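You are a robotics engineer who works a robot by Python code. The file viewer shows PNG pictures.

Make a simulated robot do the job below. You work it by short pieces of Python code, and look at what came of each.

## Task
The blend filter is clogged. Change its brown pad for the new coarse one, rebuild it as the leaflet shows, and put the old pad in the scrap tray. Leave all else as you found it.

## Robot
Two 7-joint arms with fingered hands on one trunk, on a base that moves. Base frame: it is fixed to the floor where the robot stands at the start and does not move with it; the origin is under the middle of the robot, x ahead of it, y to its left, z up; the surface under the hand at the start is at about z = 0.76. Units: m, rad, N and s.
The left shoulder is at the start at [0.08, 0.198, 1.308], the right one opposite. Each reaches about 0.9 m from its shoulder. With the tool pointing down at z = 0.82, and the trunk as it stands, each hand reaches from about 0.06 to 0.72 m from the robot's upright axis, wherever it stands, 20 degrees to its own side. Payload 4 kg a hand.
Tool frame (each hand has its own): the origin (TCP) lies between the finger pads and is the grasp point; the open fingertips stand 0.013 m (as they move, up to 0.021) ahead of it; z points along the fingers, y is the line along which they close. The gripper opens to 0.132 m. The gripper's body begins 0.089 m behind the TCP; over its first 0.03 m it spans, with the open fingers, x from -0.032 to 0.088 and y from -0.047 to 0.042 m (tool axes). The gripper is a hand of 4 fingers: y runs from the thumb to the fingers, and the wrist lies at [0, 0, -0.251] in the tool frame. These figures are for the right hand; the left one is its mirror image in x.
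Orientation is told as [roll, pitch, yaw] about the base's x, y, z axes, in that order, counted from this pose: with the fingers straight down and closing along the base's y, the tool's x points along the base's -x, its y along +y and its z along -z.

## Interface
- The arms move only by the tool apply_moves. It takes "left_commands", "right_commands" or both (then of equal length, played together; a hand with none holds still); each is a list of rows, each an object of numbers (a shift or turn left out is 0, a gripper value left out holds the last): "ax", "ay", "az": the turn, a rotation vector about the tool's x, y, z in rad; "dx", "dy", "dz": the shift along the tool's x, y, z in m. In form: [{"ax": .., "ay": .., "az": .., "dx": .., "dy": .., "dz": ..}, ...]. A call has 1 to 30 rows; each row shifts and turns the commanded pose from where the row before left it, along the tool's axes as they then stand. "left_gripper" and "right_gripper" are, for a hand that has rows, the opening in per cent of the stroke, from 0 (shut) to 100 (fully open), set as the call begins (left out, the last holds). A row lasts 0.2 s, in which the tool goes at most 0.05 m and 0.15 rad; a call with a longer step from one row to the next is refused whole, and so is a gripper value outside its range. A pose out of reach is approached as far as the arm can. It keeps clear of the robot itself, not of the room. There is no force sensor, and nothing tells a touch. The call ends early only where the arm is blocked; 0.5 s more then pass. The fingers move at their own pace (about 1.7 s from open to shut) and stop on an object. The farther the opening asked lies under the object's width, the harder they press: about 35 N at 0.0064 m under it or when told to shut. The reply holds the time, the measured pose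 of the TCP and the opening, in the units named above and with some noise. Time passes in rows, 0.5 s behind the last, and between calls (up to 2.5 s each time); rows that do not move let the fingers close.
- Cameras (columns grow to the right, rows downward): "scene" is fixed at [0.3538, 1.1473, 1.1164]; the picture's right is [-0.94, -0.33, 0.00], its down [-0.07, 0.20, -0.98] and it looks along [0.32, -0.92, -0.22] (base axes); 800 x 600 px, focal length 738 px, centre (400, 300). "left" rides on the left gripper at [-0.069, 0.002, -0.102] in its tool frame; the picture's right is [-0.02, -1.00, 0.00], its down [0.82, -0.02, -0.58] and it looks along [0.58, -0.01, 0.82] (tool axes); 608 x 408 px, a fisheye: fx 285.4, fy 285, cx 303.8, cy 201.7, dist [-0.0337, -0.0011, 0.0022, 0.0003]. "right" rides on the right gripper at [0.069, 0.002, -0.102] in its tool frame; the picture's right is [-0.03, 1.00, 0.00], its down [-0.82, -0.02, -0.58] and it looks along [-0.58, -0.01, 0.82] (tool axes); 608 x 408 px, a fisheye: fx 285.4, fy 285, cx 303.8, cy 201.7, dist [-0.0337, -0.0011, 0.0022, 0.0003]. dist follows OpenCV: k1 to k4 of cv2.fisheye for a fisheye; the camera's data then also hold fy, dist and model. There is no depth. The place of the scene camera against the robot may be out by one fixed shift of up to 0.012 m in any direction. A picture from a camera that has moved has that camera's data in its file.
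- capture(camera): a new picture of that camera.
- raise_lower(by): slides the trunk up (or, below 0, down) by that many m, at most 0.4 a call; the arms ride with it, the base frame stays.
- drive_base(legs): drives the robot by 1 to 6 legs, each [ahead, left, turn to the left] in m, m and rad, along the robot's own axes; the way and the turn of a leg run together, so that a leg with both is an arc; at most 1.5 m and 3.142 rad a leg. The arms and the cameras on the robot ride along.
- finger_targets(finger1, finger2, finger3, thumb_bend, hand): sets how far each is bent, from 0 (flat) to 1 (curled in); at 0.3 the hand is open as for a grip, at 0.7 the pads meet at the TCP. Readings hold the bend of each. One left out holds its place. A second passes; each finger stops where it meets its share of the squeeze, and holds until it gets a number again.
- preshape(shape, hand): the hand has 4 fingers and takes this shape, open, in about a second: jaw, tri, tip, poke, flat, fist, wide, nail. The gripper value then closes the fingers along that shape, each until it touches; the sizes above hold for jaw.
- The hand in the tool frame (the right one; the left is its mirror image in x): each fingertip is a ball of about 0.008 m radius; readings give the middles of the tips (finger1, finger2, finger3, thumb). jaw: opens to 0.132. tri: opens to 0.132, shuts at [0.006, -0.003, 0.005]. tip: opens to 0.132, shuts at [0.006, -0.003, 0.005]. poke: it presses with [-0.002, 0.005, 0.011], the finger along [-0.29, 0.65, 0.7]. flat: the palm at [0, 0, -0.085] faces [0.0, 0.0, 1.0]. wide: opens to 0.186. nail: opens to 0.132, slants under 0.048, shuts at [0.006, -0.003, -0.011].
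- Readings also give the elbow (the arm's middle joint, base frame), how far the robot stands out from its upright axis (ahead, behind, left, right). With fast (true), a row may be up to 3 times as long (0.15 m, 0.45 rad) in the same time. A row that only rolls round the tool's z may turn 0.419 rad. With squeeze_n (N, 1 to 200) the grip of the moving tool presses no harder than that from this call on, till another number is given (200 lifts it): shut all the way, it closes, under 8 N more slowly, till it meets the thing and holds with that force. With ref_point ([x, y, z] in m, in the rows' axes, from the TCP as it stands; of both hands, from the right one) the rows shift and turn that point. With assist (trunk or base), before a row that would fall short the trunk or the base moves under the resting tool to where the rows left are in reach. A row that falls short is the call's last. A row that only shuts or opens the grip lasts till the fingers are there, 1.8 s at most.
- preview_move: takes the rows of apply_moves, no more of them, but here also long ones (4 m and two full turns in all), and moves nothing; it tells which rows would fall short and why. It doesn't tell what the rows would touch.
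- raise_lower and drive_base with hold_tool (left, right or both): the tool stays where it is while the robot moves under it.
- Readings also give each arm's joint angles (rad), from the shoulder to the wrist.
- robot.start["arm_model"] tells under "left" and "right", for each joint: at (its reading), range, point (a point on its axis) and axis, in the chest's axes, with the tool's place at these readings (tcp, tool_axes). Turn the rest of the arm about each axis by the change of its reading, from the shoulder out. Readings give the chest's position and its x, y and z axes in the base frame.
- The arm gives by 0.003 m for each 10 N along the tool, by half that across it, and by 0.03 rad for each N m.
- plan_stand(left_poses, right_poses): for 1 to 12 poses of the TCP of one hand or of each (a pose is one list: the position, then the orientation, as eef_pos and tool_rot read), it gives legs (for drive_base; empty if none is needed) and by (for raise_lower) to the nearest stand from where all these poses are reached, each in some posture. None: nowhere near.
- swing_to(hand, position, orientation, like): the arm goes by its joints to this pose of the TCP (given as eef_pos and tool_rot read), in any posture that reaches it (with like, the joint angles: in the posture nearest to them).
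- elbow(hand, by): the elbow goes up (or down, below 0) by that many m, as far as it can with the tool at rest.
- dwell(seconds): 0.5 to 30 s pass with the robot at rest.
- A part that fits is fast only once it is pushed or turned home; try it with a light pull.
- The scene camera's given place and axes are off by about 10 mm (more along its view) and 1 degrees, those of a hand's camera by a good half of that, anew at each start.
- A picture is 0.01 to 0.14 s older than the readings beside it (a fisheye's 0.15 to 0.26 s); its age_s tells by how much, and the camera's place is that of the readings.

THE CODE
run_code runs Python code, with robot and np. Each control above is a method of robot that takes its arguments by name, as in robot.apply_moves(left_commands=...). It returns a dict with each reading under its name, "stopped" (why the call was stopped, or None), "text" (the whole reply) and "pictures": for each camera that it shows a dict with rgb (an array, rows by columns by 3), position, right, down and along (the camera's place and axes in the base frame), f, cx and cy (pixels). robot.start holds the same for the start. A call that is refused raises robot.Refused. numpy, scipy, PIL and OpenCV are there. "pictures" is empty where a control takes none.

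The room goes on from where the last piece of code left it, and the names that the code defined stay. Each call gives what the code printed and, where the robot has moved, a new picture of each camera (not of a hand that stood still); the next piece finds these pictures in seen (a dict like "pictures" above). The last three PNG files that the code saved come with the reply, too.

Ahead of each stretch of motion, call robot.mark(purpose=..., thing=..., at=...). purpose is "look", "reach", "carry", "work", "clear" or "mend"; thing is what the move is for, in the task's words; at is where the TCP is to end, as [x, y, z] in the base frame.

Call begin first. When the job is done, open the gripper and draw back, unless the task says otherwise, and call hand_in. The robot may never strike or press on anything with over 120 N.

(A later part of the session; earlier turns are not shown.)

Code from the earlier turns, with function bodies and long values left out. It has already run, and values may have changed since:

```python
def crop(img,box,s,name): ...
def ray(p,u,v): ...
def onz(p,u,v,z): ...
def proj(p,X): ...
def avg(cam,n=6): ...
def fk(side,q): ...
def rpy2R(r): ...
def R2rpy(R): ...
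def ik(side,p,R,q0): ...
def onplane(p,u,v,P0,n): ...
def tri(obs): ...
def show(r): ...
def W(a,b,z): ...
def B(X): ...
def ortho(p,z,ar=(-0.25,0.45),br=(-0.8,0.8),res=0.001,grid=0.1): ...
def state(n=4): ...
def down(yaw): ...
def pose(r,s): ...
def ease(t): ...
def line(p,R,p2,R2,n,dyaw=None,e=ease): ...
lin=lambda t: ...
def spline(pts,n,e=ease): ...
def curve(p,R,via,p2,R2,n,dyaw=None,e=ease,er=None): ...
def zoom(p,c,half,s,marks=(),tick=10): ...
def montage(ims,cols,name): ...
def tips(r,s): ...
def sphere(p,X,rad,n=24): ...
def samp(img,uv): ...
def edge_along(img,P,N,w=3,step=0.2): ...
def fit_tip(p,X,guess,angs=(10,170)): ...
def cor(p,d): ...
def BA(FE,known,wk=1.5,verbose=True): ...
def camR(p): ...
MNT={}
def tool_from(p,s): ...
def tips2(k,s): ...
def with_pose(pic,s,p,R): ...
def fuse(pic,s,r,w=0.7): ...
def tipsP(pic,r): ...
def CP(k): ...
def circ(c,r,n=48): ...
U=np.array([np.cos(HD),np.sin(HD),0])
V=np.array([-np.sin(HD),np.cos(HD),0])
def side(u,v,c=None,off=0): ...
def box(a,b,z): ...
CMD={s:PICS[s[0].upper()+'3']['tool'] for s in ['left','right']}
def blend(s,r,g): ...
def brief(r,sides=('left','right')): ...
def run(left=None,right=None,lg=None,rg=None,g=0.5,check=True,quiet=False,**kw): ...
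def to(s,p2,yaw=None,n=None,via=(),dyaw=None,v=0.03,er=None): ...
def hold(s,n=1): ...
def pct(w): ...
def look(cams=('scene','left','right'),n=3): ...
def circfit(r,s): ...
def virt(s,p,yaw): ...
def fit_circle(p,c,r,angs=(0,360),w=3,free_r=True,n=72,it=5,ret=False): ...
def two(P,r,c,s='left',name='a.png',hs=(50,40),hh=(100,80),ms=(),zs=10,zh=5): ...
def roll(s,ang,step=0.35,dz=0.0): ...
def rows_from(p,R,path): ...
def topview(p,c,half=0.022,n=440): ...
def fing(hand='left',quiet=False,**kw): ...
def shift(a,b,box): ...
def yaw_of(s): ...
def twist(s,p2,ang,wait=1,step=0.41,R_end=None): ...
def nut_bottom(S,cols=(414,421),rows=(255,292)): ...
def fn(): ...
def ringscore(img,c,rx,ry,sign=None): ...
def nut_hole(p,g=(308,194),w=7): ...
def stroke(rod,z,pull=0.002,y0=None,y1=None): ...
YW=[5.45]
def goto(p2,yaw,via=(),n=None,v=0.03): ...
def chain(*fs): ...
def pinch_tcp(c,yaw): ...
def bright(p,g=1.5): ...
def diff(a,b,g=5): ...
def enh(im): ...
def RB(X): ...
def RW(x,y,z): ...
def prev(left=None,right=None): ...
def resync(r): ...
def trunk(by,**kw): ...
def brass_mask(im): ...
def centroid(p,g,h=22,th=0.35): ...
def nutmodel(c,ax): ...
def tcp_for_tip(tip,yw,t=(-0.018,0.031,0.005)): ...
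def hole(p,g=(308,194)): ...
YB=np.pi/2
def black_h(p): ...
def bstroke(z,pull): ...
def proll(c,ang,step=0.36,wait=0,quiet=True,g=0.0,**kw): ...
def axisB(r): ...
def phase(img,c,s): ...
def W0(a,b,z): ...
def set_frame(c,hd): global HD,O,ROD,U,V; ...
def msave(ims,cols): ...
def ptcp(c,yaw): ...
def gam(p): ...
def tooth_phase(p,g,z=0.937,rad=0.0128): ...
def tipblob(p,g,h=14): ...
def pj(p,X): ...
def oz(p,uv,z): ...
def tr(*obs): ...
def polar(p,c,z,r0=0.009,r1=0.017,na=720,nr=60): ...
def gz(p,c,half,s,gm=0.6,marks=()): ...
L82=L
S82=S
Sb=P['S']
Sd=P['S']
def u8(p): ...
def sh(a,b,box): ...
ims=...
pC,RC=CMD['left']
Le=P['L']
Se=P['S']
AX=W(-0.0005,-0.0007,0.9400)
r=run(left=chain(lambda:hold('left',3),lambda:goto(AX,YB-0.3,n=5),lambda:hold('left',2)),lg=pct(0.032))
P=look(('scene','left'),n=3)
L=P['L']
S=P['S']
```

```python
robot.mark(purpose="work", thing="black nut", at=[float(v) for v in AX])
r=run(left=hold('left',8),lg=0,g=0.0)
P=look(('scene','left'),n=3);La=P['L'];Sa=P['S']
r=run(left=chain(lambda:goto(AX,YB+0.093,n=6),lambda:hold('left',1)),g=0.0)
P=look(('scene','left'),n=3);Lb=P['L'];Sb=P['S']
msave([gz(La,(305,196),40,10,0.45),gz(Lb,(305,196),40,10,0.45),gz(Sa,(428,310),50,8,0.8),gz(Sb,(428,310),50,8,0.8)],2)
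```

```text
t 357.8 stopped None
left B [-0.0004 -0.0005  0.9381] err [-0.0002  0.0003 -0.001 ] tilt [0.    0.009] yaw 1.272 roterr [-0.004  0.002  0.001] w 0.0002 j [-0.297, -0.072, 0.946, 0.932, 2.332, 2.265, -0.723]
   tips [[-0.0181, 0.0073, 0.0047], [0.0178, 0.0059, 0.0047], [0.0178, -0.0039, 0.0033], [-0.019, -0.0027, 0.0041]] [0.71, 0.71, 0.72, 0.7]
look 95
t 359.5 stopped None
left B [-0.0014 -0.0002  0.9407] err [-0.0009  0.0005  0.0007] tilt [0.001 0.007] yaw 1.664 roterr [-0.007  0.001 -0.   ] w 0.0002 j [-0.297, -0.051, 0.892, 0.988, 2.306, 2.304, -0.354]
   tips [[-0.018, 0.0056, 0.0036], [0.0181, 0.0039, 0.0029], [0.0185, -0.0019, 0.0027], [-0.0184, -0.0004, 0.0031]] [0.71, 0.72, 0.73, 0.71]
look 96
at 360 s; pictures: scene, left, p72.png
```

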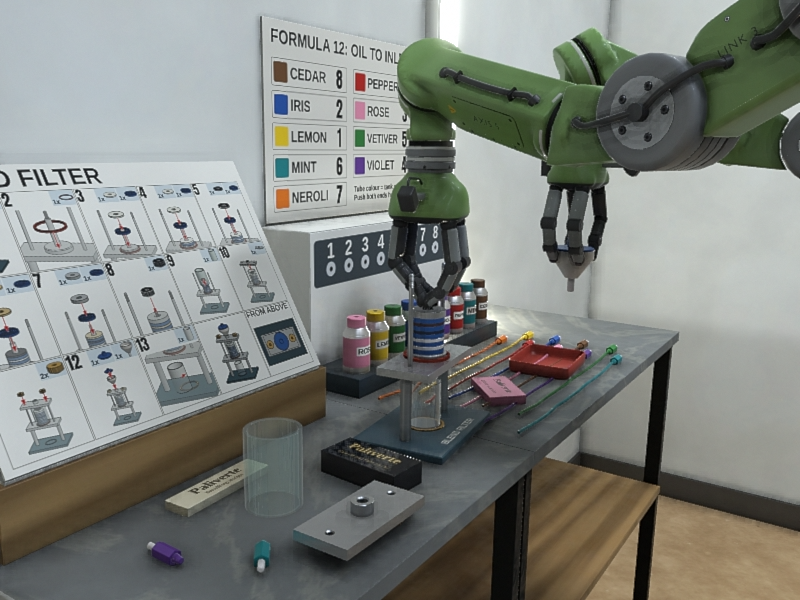

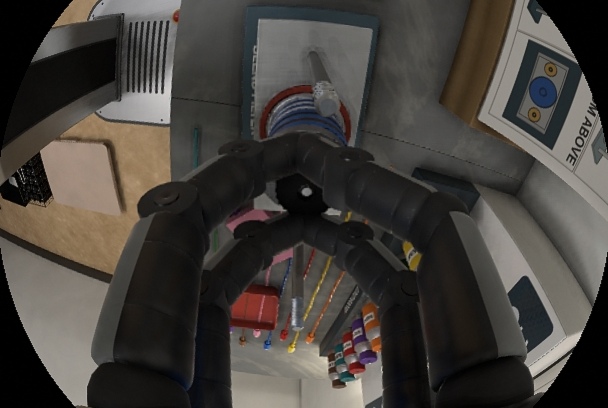

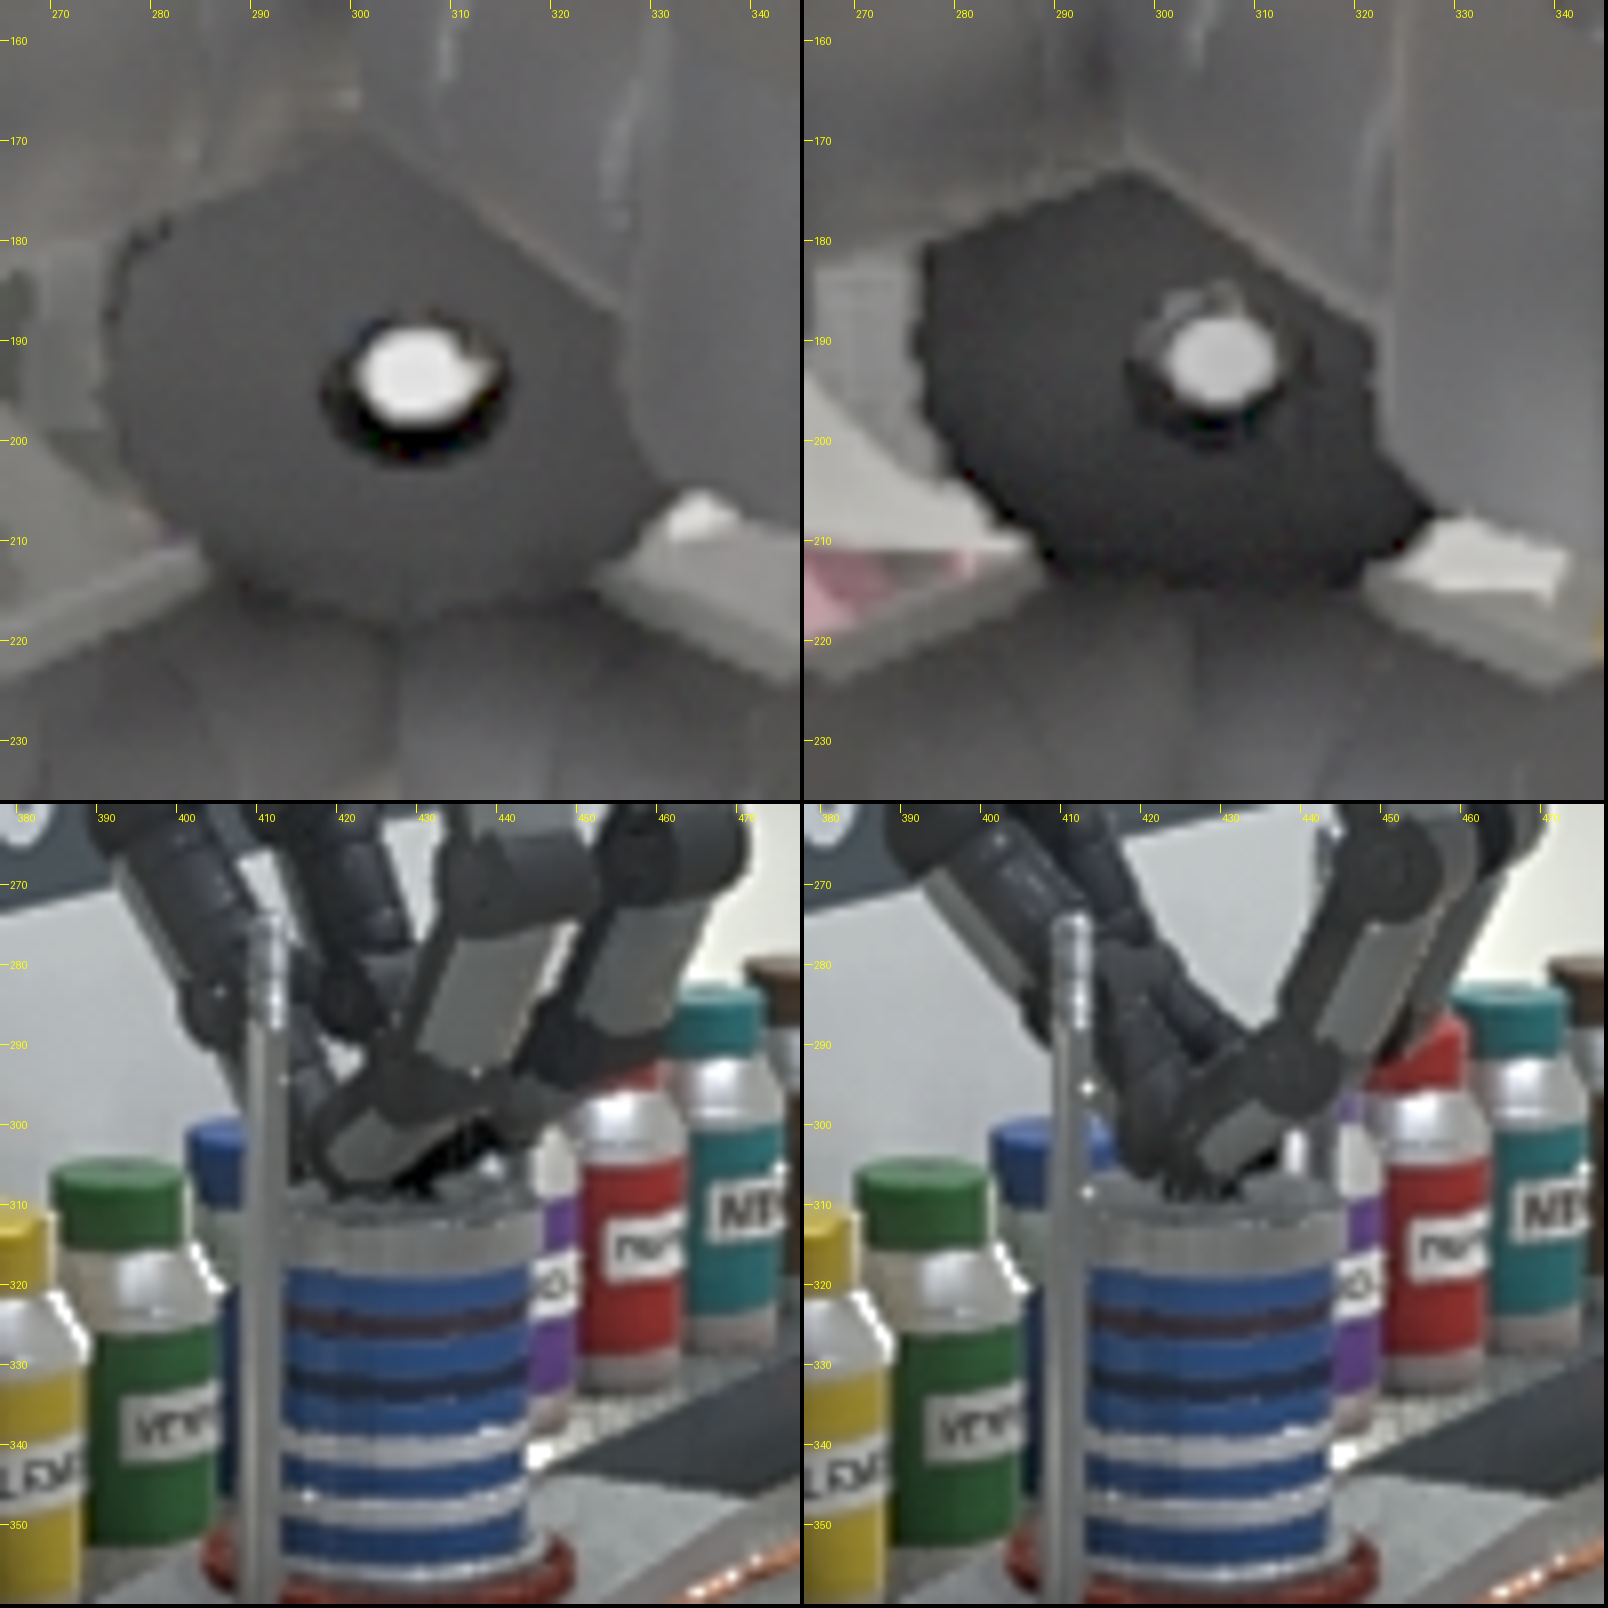

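```python
robot.mark(purpose="work", thing="black nut", at=[float(v) for v in AX])
r=run(left=chain(lambda:goto(AX,YB+0.616,n=5),lambda:hold('left',1)),g=0.0)
r=run(left=hold('left',3),lg=pct(0.016),g=0.0)
P=look(('scene','left'),n=3);Lc=P['L'];Sc_=P['S']
msave([gz(CP('L94'),(305,190),40,10,0.45),gz(Lc,(305,190),40,10,0.45)],2)
```

```text
t 361.2 stopped None
left B [-0.0009  0.0009  0.9422] err [-0.0004  0.0016  0.0022] tilt [0.007 0.004] yaw 2.182 roterr [-0.007  0.004 -0.004] w 0.0002 j [-0.295, -0.014, 0.813, 1.052, 2.274, 2.349, 0.134]
   tips [[-0.0182, 0.0063, 0.005], [0.018, 0.0049, 0.0032], [0.0175, -0.001, 0.0026], [-0.0189, 0.0008, 0.0021]] [0.71, 0.72, 0.73, 0.72]
t 362.5 stopped None
left B [-0.0008  0.0006  0.9415] err [-0.0003  0.0013  0.0015] tilt [0.007 0.004] yaw 2.182 roterr [-0.007  0.004 -0.004] w 0.0168 j [-0.297, -0.014, 0.812, 1.054, 2.276, 2.347, 0.138]
   tips [[-0.0179, 0.0155, 0.0053], [0.0179, 0.0167, 0.0048], [0.0186, -0.0154, 0.0048], [-0.0188, -0.0159, 0.0051]] [0.65, 0.65, 0.65, 0.65]
look 97
at 363 s; pictures: scene, left, p73.png
```

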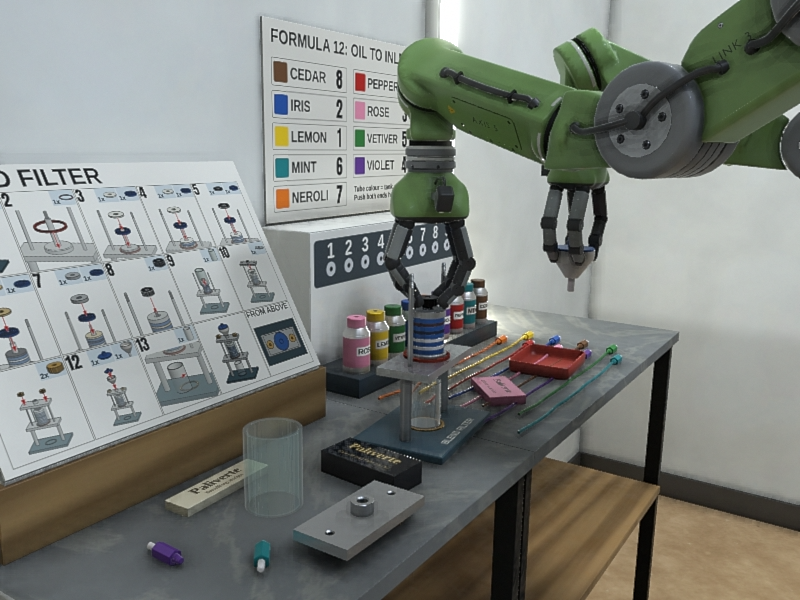

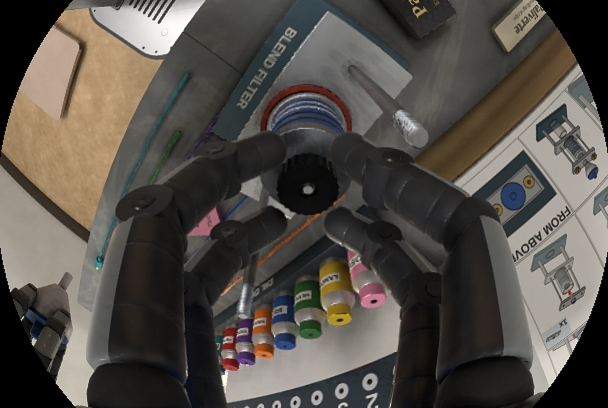

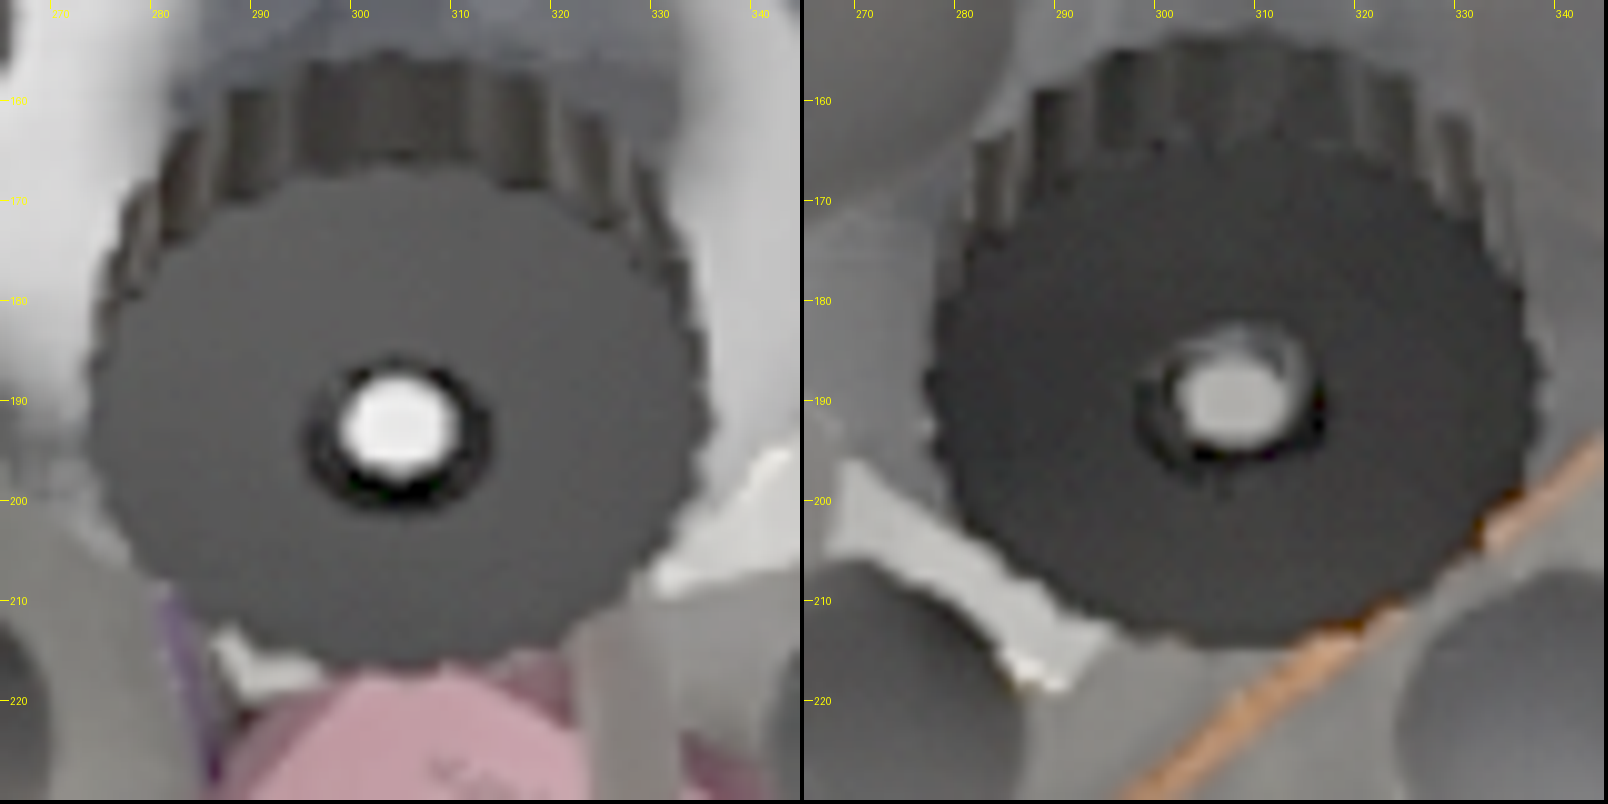

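```python
AX=W(-0.0006,-0.0008,0.956)
robot.mark(purpose="reach", thing="black nut", at=[float(v) for v in ptcp(AX,YB-0.18)])
r=run(left=chain(lambda:goto(W(-0.0005,-0.0007,0.957),YB+0.15,n=4),lambda:goto(ptcp(AX,YB-0.18),YB-0.18,n=4),lambda:hold('left',1)))
print(axisB(r))
P=look(('scene','left'),n=3);L=P['L'];S=P['S']
p_,R_=pose(r,'left')
tp=[p_+R_@np.array(v) for v in r['left_fingertips']]
mid=(tp[1]+tp[2])/2; mid[2]=0.9375
print('aligned pixel',pj(L,mid),'nut',pj(L,W(-0.0005,-0.0007,0.9375)))
msave([gz(L,(306,205),60,7,0.5,marks=[pj(L,mid)]),gz(S,(428,295),50,8,0.8)],2)
```

```text
t 364.7 stopped None
left B [0.0013 0.0181 0.9569] err [-0.0013  0.0012  0.0009] tilt [0.003 0.007] yaw 1.392 roterr [-0.006  0.005  0.002] w 0.0168 j [-0.258, -0.103, 1.025, 0.916, 2.29, 2.327, -0.681]
   tips [[-0.0179, 0.0155, 0.0053], [0.0179, 0.0167, 0.0048], [0.0186, -0.0154, 0.0048], [-0.0188, -0.0159, 0.0051]] [0.65, 0.65, 0.65, 0.65]
[-0.0019  0.0003  0.957 ]
look 98
aligned pixel [304.57452715 205.56091767] nut [309.009913 206.383079]
at 365 s; pictures: scene, left, p74.png
```

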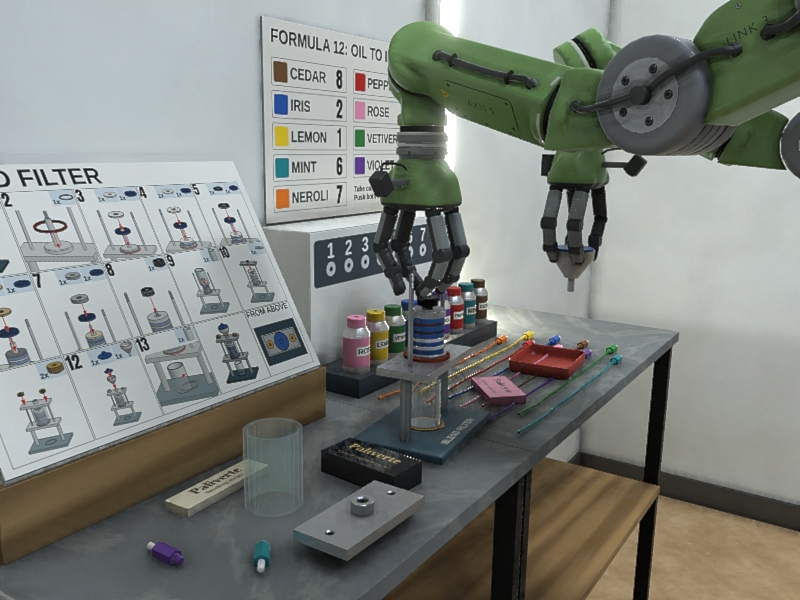

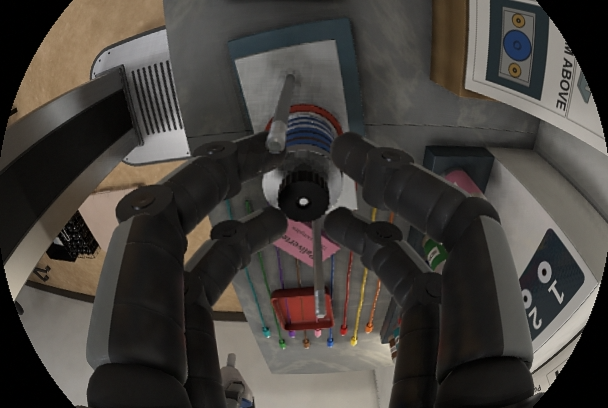

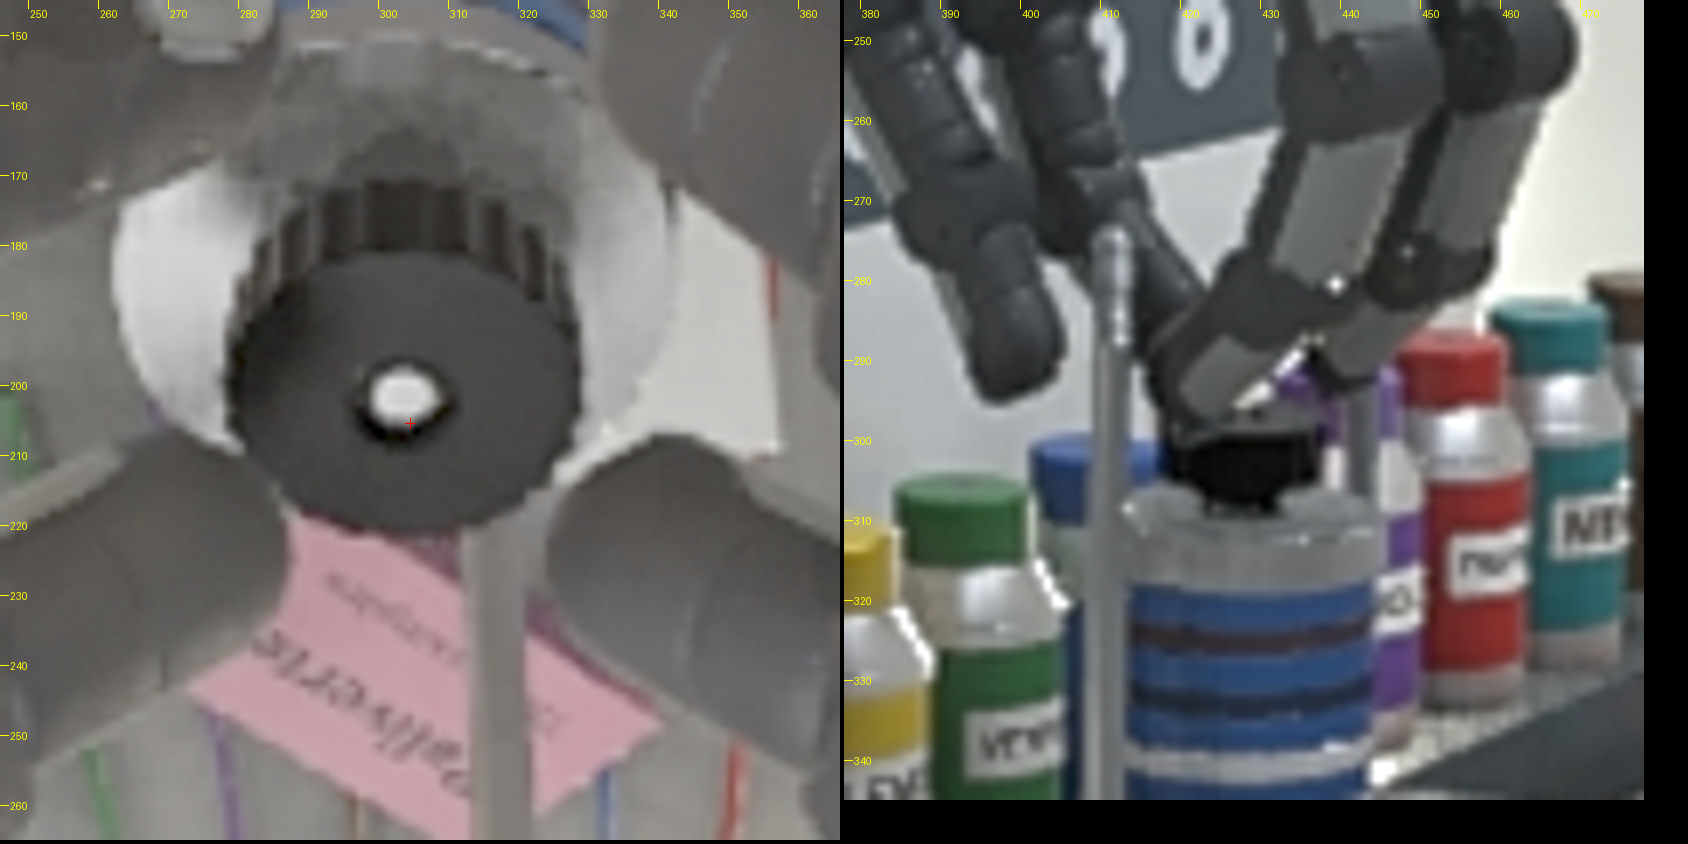

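```python
P=look(('scene','left'),n=4);L=P['L'];S=P['S']
print('cam',B(L['position']),B(CP('L98')['position']),'pred',pj(L,W(-0.0005,-0.0007,0.9375)))
res=fit_circle(L,oz(L,(304,202.5),0.9375),0.013,angs=(0,360),w=3);print(B(res[0]),res[1:],pj(L,res[0]))
print(sh(Sa,S,(375,345,470,385)),sh(CP('S82'),S,(375,345,470,385)))
def toolpix(L,x,y,z):
    # pixel of a point given in the left tool frame (by the camera's own calibrated pose)
    return None
print(type(MNT),MNT if not isinstance(MNT,dict) else {k:MNT[k] for k in MNT})
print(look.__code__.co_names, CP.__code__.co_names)
```

```text
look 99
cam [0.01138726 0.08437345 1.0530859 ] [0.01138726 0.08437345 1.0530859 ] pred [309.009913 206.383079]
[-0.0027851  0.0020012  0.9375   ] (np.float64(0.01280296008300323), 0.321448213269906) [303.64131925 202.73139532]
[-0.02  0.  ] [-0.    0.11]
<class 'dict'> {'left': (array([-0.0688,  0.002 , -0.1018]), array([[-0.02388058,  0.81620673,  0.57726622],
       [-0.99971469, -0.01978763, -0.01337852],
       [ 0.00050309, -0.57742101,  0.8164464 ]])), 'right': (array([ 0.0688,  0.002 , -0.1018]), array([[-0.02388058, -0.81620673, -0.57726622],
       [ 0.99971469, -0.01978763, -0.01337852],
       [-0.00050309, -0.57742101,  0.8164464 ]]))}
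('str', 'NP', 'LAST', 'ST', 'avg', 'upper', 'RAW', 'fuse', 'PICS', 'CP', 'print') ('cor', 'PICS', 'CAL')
at 365 s; pictures: none, as the robot has not moved
```

```python
def tool_of(p,X):
    # world point -> left tool frame, through the picture's own camera pose
    Rc=np.array([p['right'],p['down'],p['along']]).T
    t,Rm=MNT['left']
    return t+Rm@(Rc.T@(np.array(X)-np.array(p['position'])))
def nut_tool(L,g,z=0.9375):
    res=fit_circle(L,oz(L,g,z),0.0129,angs=(0,360),w=3)
    return tool_of(L,res[0]),res
print(nut_tool(L,(303.7,202.7))[0], tool_of(L,tp[1]), tool_of(L,tp[2]))
AX=W(-0.0022,0.0016,0.9485)
robot.mark(purpose="reach", thing="black nut", at=[float(v) for v in ptcp(AX,YB-0.18)])
r=run(left=chain(lambda:goto(ptcp(AX,YB-0.18),YB-0.18,n=3),lambda:hold('left',2)),g=0.0)
print(axisB(r))
P=look(('scene','left'),n=3);L=P['L'];S=P['S']
print(tool_of(L,oz(L,(305,214),0.9375)))
msave([gz(L,(306,212),50,8,0.5),gz(S,(428,295),50,8,0.8)],2)
```

```text
[0.01396387 0.00016077 0.01435895] [ 0.01570555  0.01569272 -0.00041581] [ 0.01592191 -0.01641398 -0.0003005 ]
t 366.5 stopped None
left B [0.0014 0.0187 0.9491] err [ 0.0004 -0.0006  0.0006] tilt [-0.006  0.002] yaw 1.391 roterr [-0.004 -0.005 -0.   ] w 0.0169 j [-0.258, -0.11, 1.004, 0.934, 2.306, 2.295, -0.66]
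   tips [[-0.0179, 0.0155, 0.0053], [0.0179, 0.0167, 0.0048], [0.0186, -0.0154, 0.0048], [-0.0188, -0.0159, 0.0051]] [0.65, 0.65, 0.65, 0.65]
[-0.0018  0.001   0.9491]
look 100
[ 0.0151999  -0.00052918  0.00676487]
at 367 s; pictures: scene, left, p75.png
```

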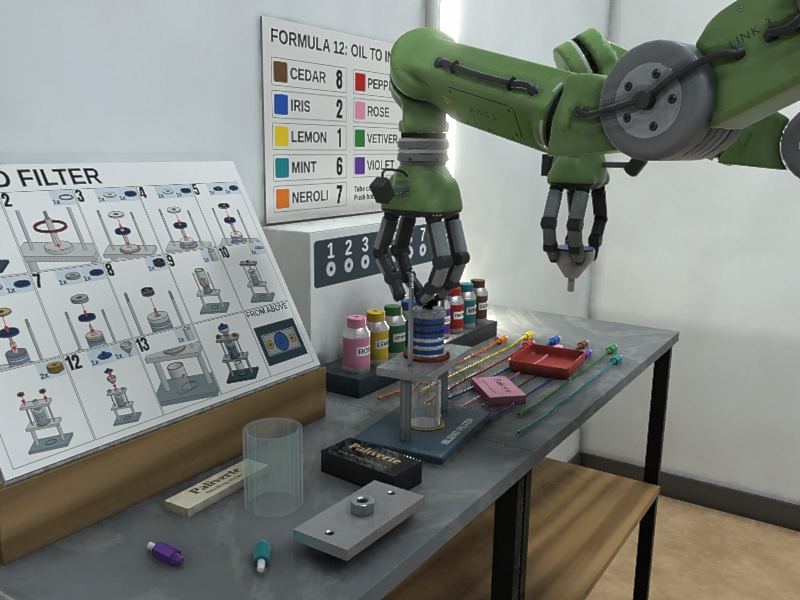

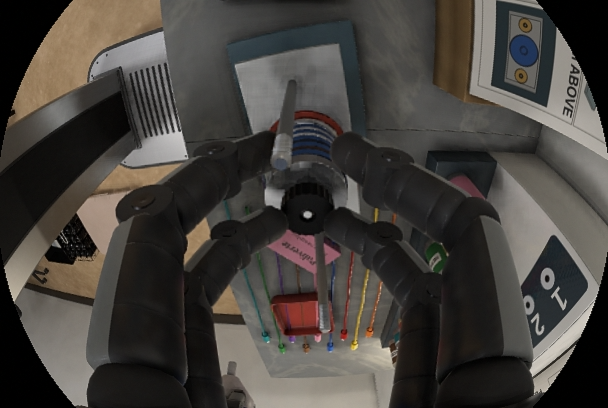

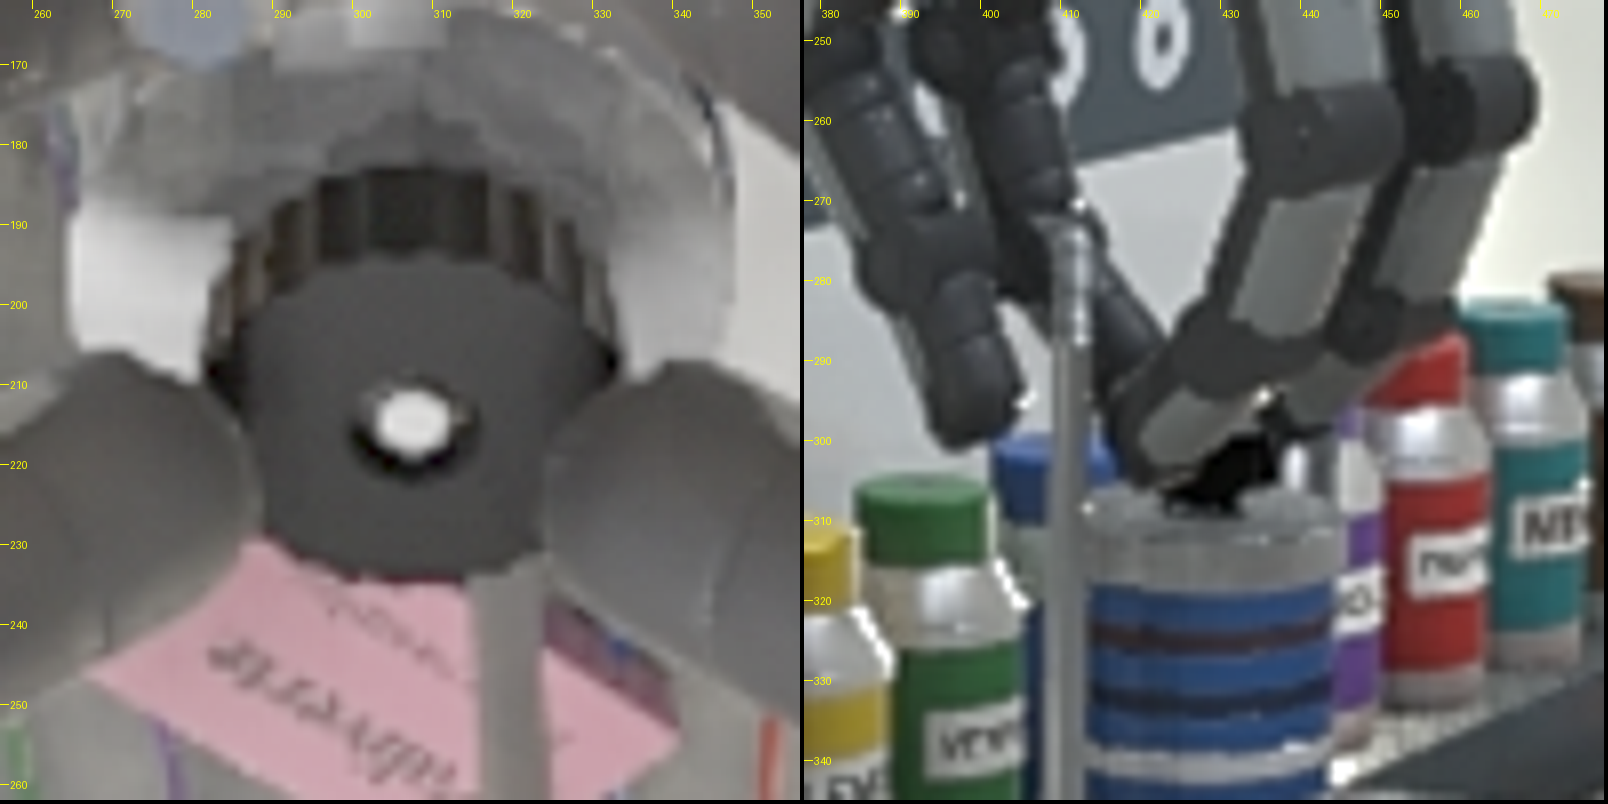

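```python
AX=W(-0.0012,0.0014,0.9385)
robot.mark(purpose="work", thing="black nut", at=[float(v) for v in ptcp(AX,YB-0.18)])
r=run(left=chain(lambda:goto(ptcp(AX,YB-0.18),YB-0.18,n=4),lambda:hold('left',2)),g=0.0)
print(axisB(r))
P=look(('scene','left'),n=3);La=P['L'];Sa=P['S']
msave([gz(La,(306,212),50,8,0.5),gz(Sa,(428,295),50,8,0.8)],2)
```

```text
t 368.2 stopped None
left B [0.0033 0.0197 0.9493] err [0.0012 0.0006 0.0108] tilt [-0.015  0.013] yaw 1.394 roterr [-0.017 -0.01   0.004] w 0.0169 j [-0.251, -0.101, 0.984, 0.942, 2.328, 2.274, -0.648]
   tips [[-0.0179, 0.0155, 0.0053], [0.0177, 0.0167, 0.0048], [0.0181, -0.0135, 0.0043], [-0.0188, -0.0159, 0.0051]] [0.65, 0.64, 0.67, 0.65]
[0.0001 0.0019 0.9495]
look 101
at 368 s; pictures: scene, p76.png
```

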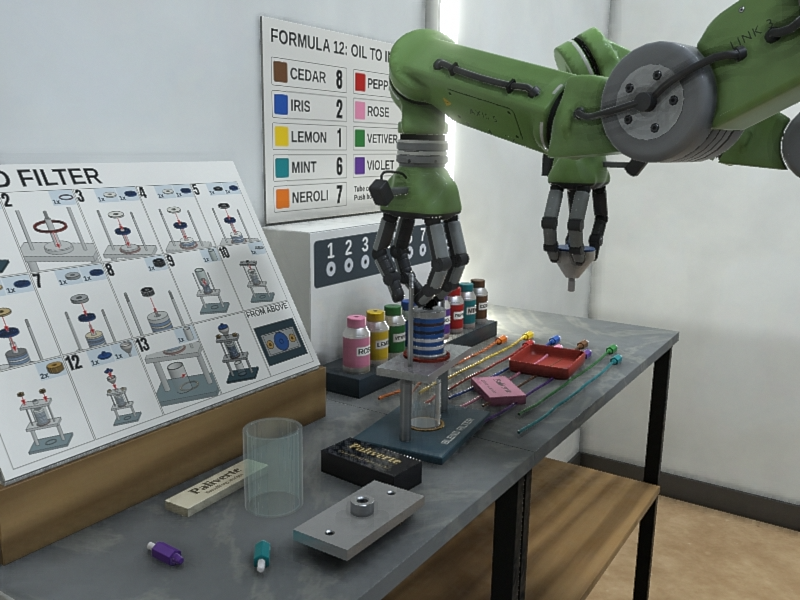

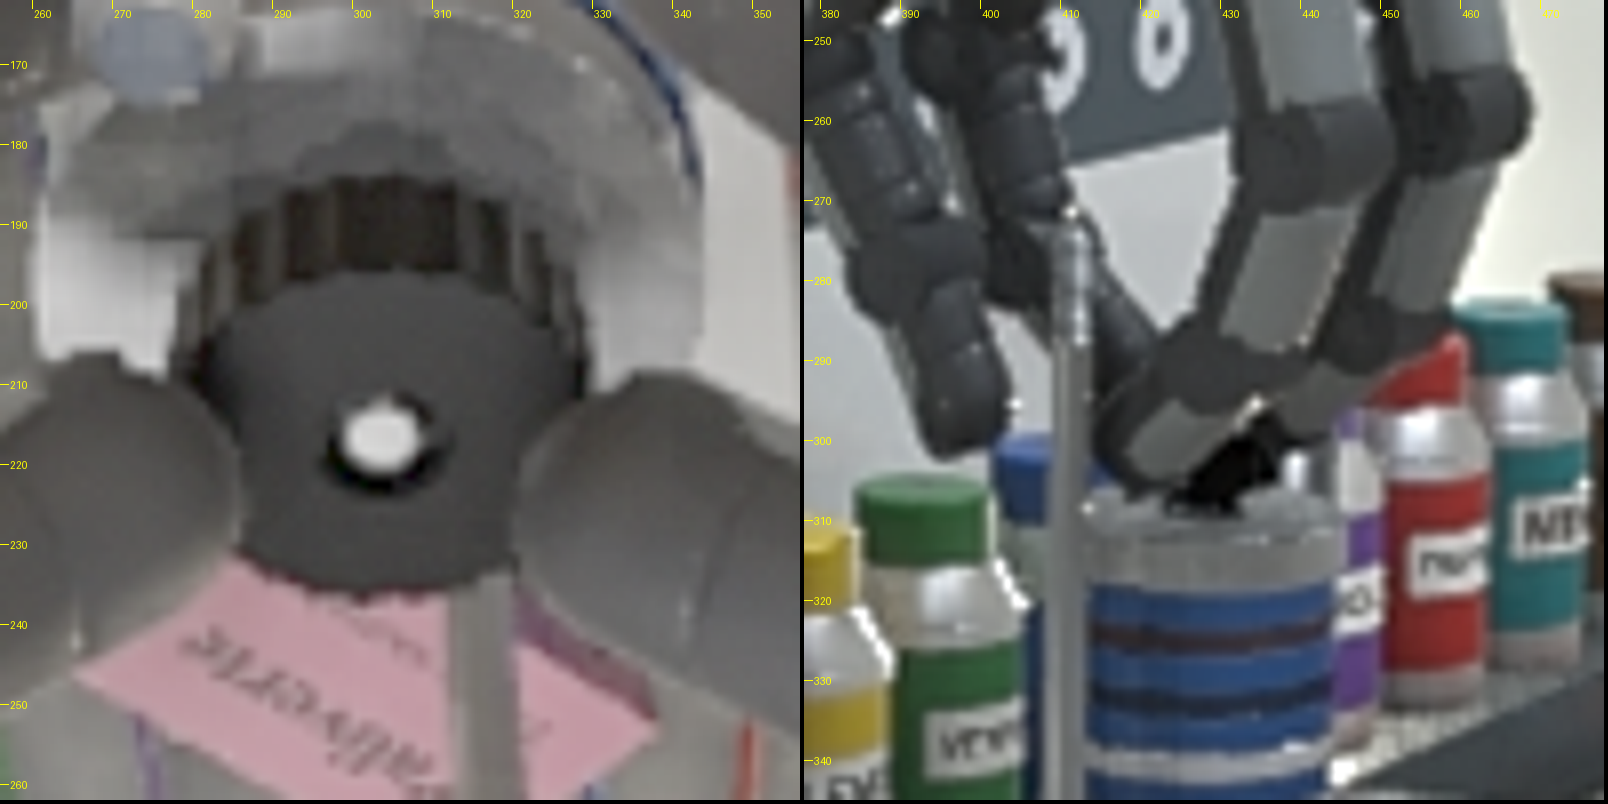

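```python
AX=W(-0.0022,0.0010,0.9305)
robot.mark(purpose="work", thing="black nut", at=[float(v) for v in ptcp(AX,YB-0.04)])
r=run(left=chain(lambda:goto(ptcp(AX,YB-0.18),YB-0.18,n=3),lambda:hold('left',1)),g=0.0)
print(axisB(r))
La=look(('left',),n=3)['L']
r=proll(AX,0.15,step=0.05,wait=2,quiet=False)
print(axisB(r))
P=look(('scene','left'),n=3);Lb=P['L'];Sb=P['S']
msave([gz(La,(305,212),40,10,0.45),gz(Lb,(305,212),40,10,0.45),gz(Sa,(428,310),50,8,0.8),gz(Sb,(428,310),50,8,0.8)],2)
```

```text
t 369.5 stopped None
left B [0.0019 0.0192 0.9477] err [0.0009 0.0005 0.0172] tilt [-0.025  0.02 ] yaw 1.392 roterr [-0.027 -0.017  0.002] w 0.017 j [-0.25, -0.101, 0.974, 0.951, 2.346, 2.257, -0.637]
   tips [[-0.0179, 0.0155, 0.0053], [0.0177, 0.0167, 0.0048], [0.0182, -0.0149, 0.0037], [-0.0188, -0.0159, 0.0051]] [0.65, 0.65, 0.66, 0.65]
[-0.0013  0.0015  0.9481]
look 102
t 371.0 stopped None
left B [-0.0036  0.0182  0.9392] err [-0.0019 -0.0008  0.0087] tilt [-0.005  0.019] yaw 1.537 roterr [-0.02  -0.002 -0.004] w 0.0157 j [-0.253, -0.108, 0.946, 0.976, 2.342, 2.264, -0.497]
   tips [[-0.0179, 0.0155, 0.0053], [0.0183, 0.015, 0.0052], [0.0181, -0.0248, 0.0094], [-0.0188, -0.0159, 0.0051]] [0.65, 0.66, 0.58, 0.65]
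[-0.0042  0.0002  0.9395]
look 103
at 371 s; pictures: scene, left, p77.png
```

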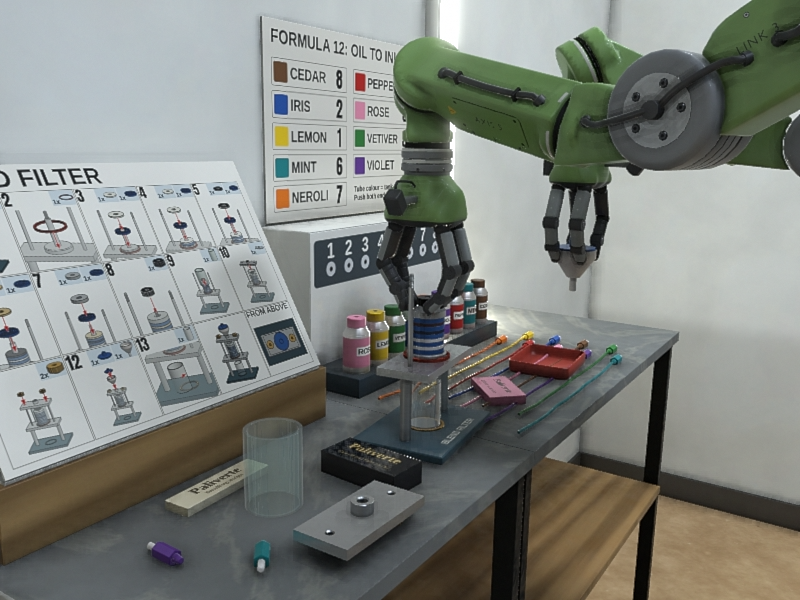

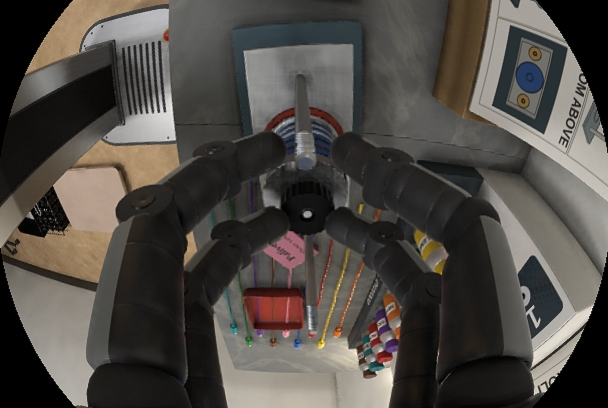

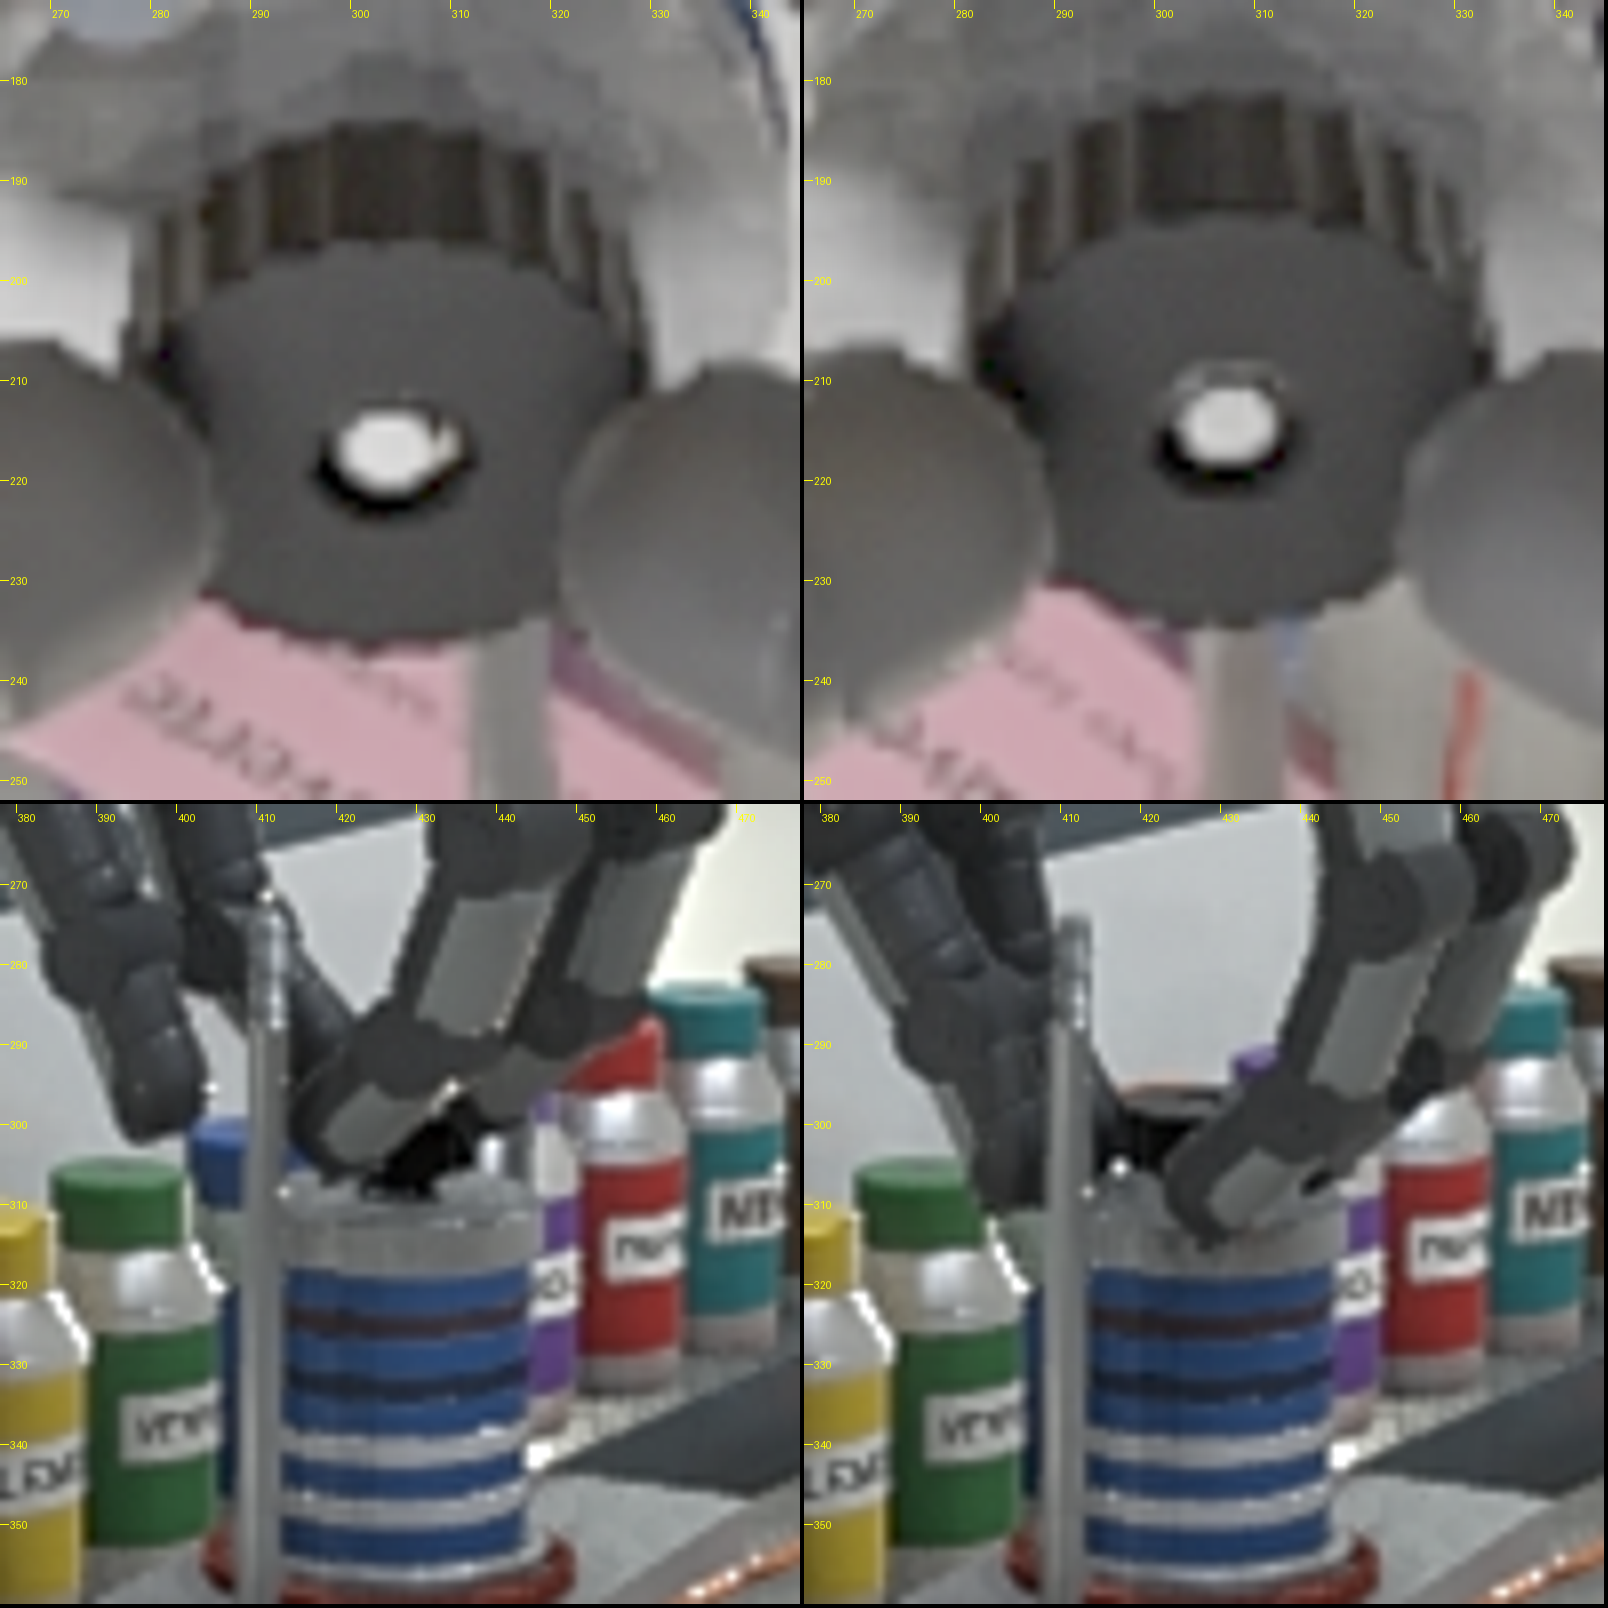

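```python
AX=W(-0.0012,0.0008,0.957)
robot.mark(purpose="clear", thing="black nut", at=[float(v) for v in ptcp(AX,YB-0.1)])
r=run(left=goto(ptcp(AX,YB-0.1),YB-0.1,n=5),g=0.0,lg=pct(0.022))
AX=W(-0.0012,0.0008,0.9545)
robot.mark(purpose="reach", thing="black nut", at=[float(v) for v in ptcp(AX,YB-0.1)])
r=run(left=chain(lambda:hold('left',2),lambda:goto(ptcp(AX,YB-0.1),YB-0.1,n=2),lambda:hold('left',2)),g=0.0,lg=pct(0.005))
print(axisB(r))
P=look(('scene','left'),n=3);L=P['L'];S=P['S']
print(sh(CP('S82'),S,(375,345,470,385)))
TOFF=np.array([0.0022,0.001,0.0052])
msave([gz(L,(306,212),50,8,0.5),gz(S,(428,295),50,8,0.8)],2)
```

```text
t 372.5 stopped None
left B [0.0004 0.0193 0.9576] err [-0.0002  0.0005  0.0006] tilt [-0.001  0.006] yaw 1.47 roterr [-0.006  0.    -0.001] w 0.0222 j [-0.258, -0.106, 1.012, 0.941, 2.283, 2.335, -0.607]
   tips [[-0.0179, 0.0191, 0.0061], [0.0177, 0.019, 0.005], [0.0184, -0.0191, 0.0044], [-0.0194, -0.0189, 0.0042]] [0.63, 0.64, 0.63, 0.63]
t 374.8 stopped None
left B [-0.0002  0.0191  0.9542] err [-0.0008  0.0004 -0.0003] tilt [-0.003  0.005] yaw 1.471 roterr [-0.006 -0.002  0.001] w 0.0062 j [-0.258, -0.11, 1.007, 0.946, 2.288, 2.327, -0.6]
   tips [[-0.0184, 0.0096, 0.0044], [0.0179, 0.01, 0.005], [0.018, -0.0115, 0.0055], [-0.0191, -0.011, 0.0048]] [0.69, 0.69, 0.68, 0.68]
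[-0.002   0.0012  0.9543]
look 104
[0.01 0.11]
at 375 s; pictures: scene, left, p78.png
```

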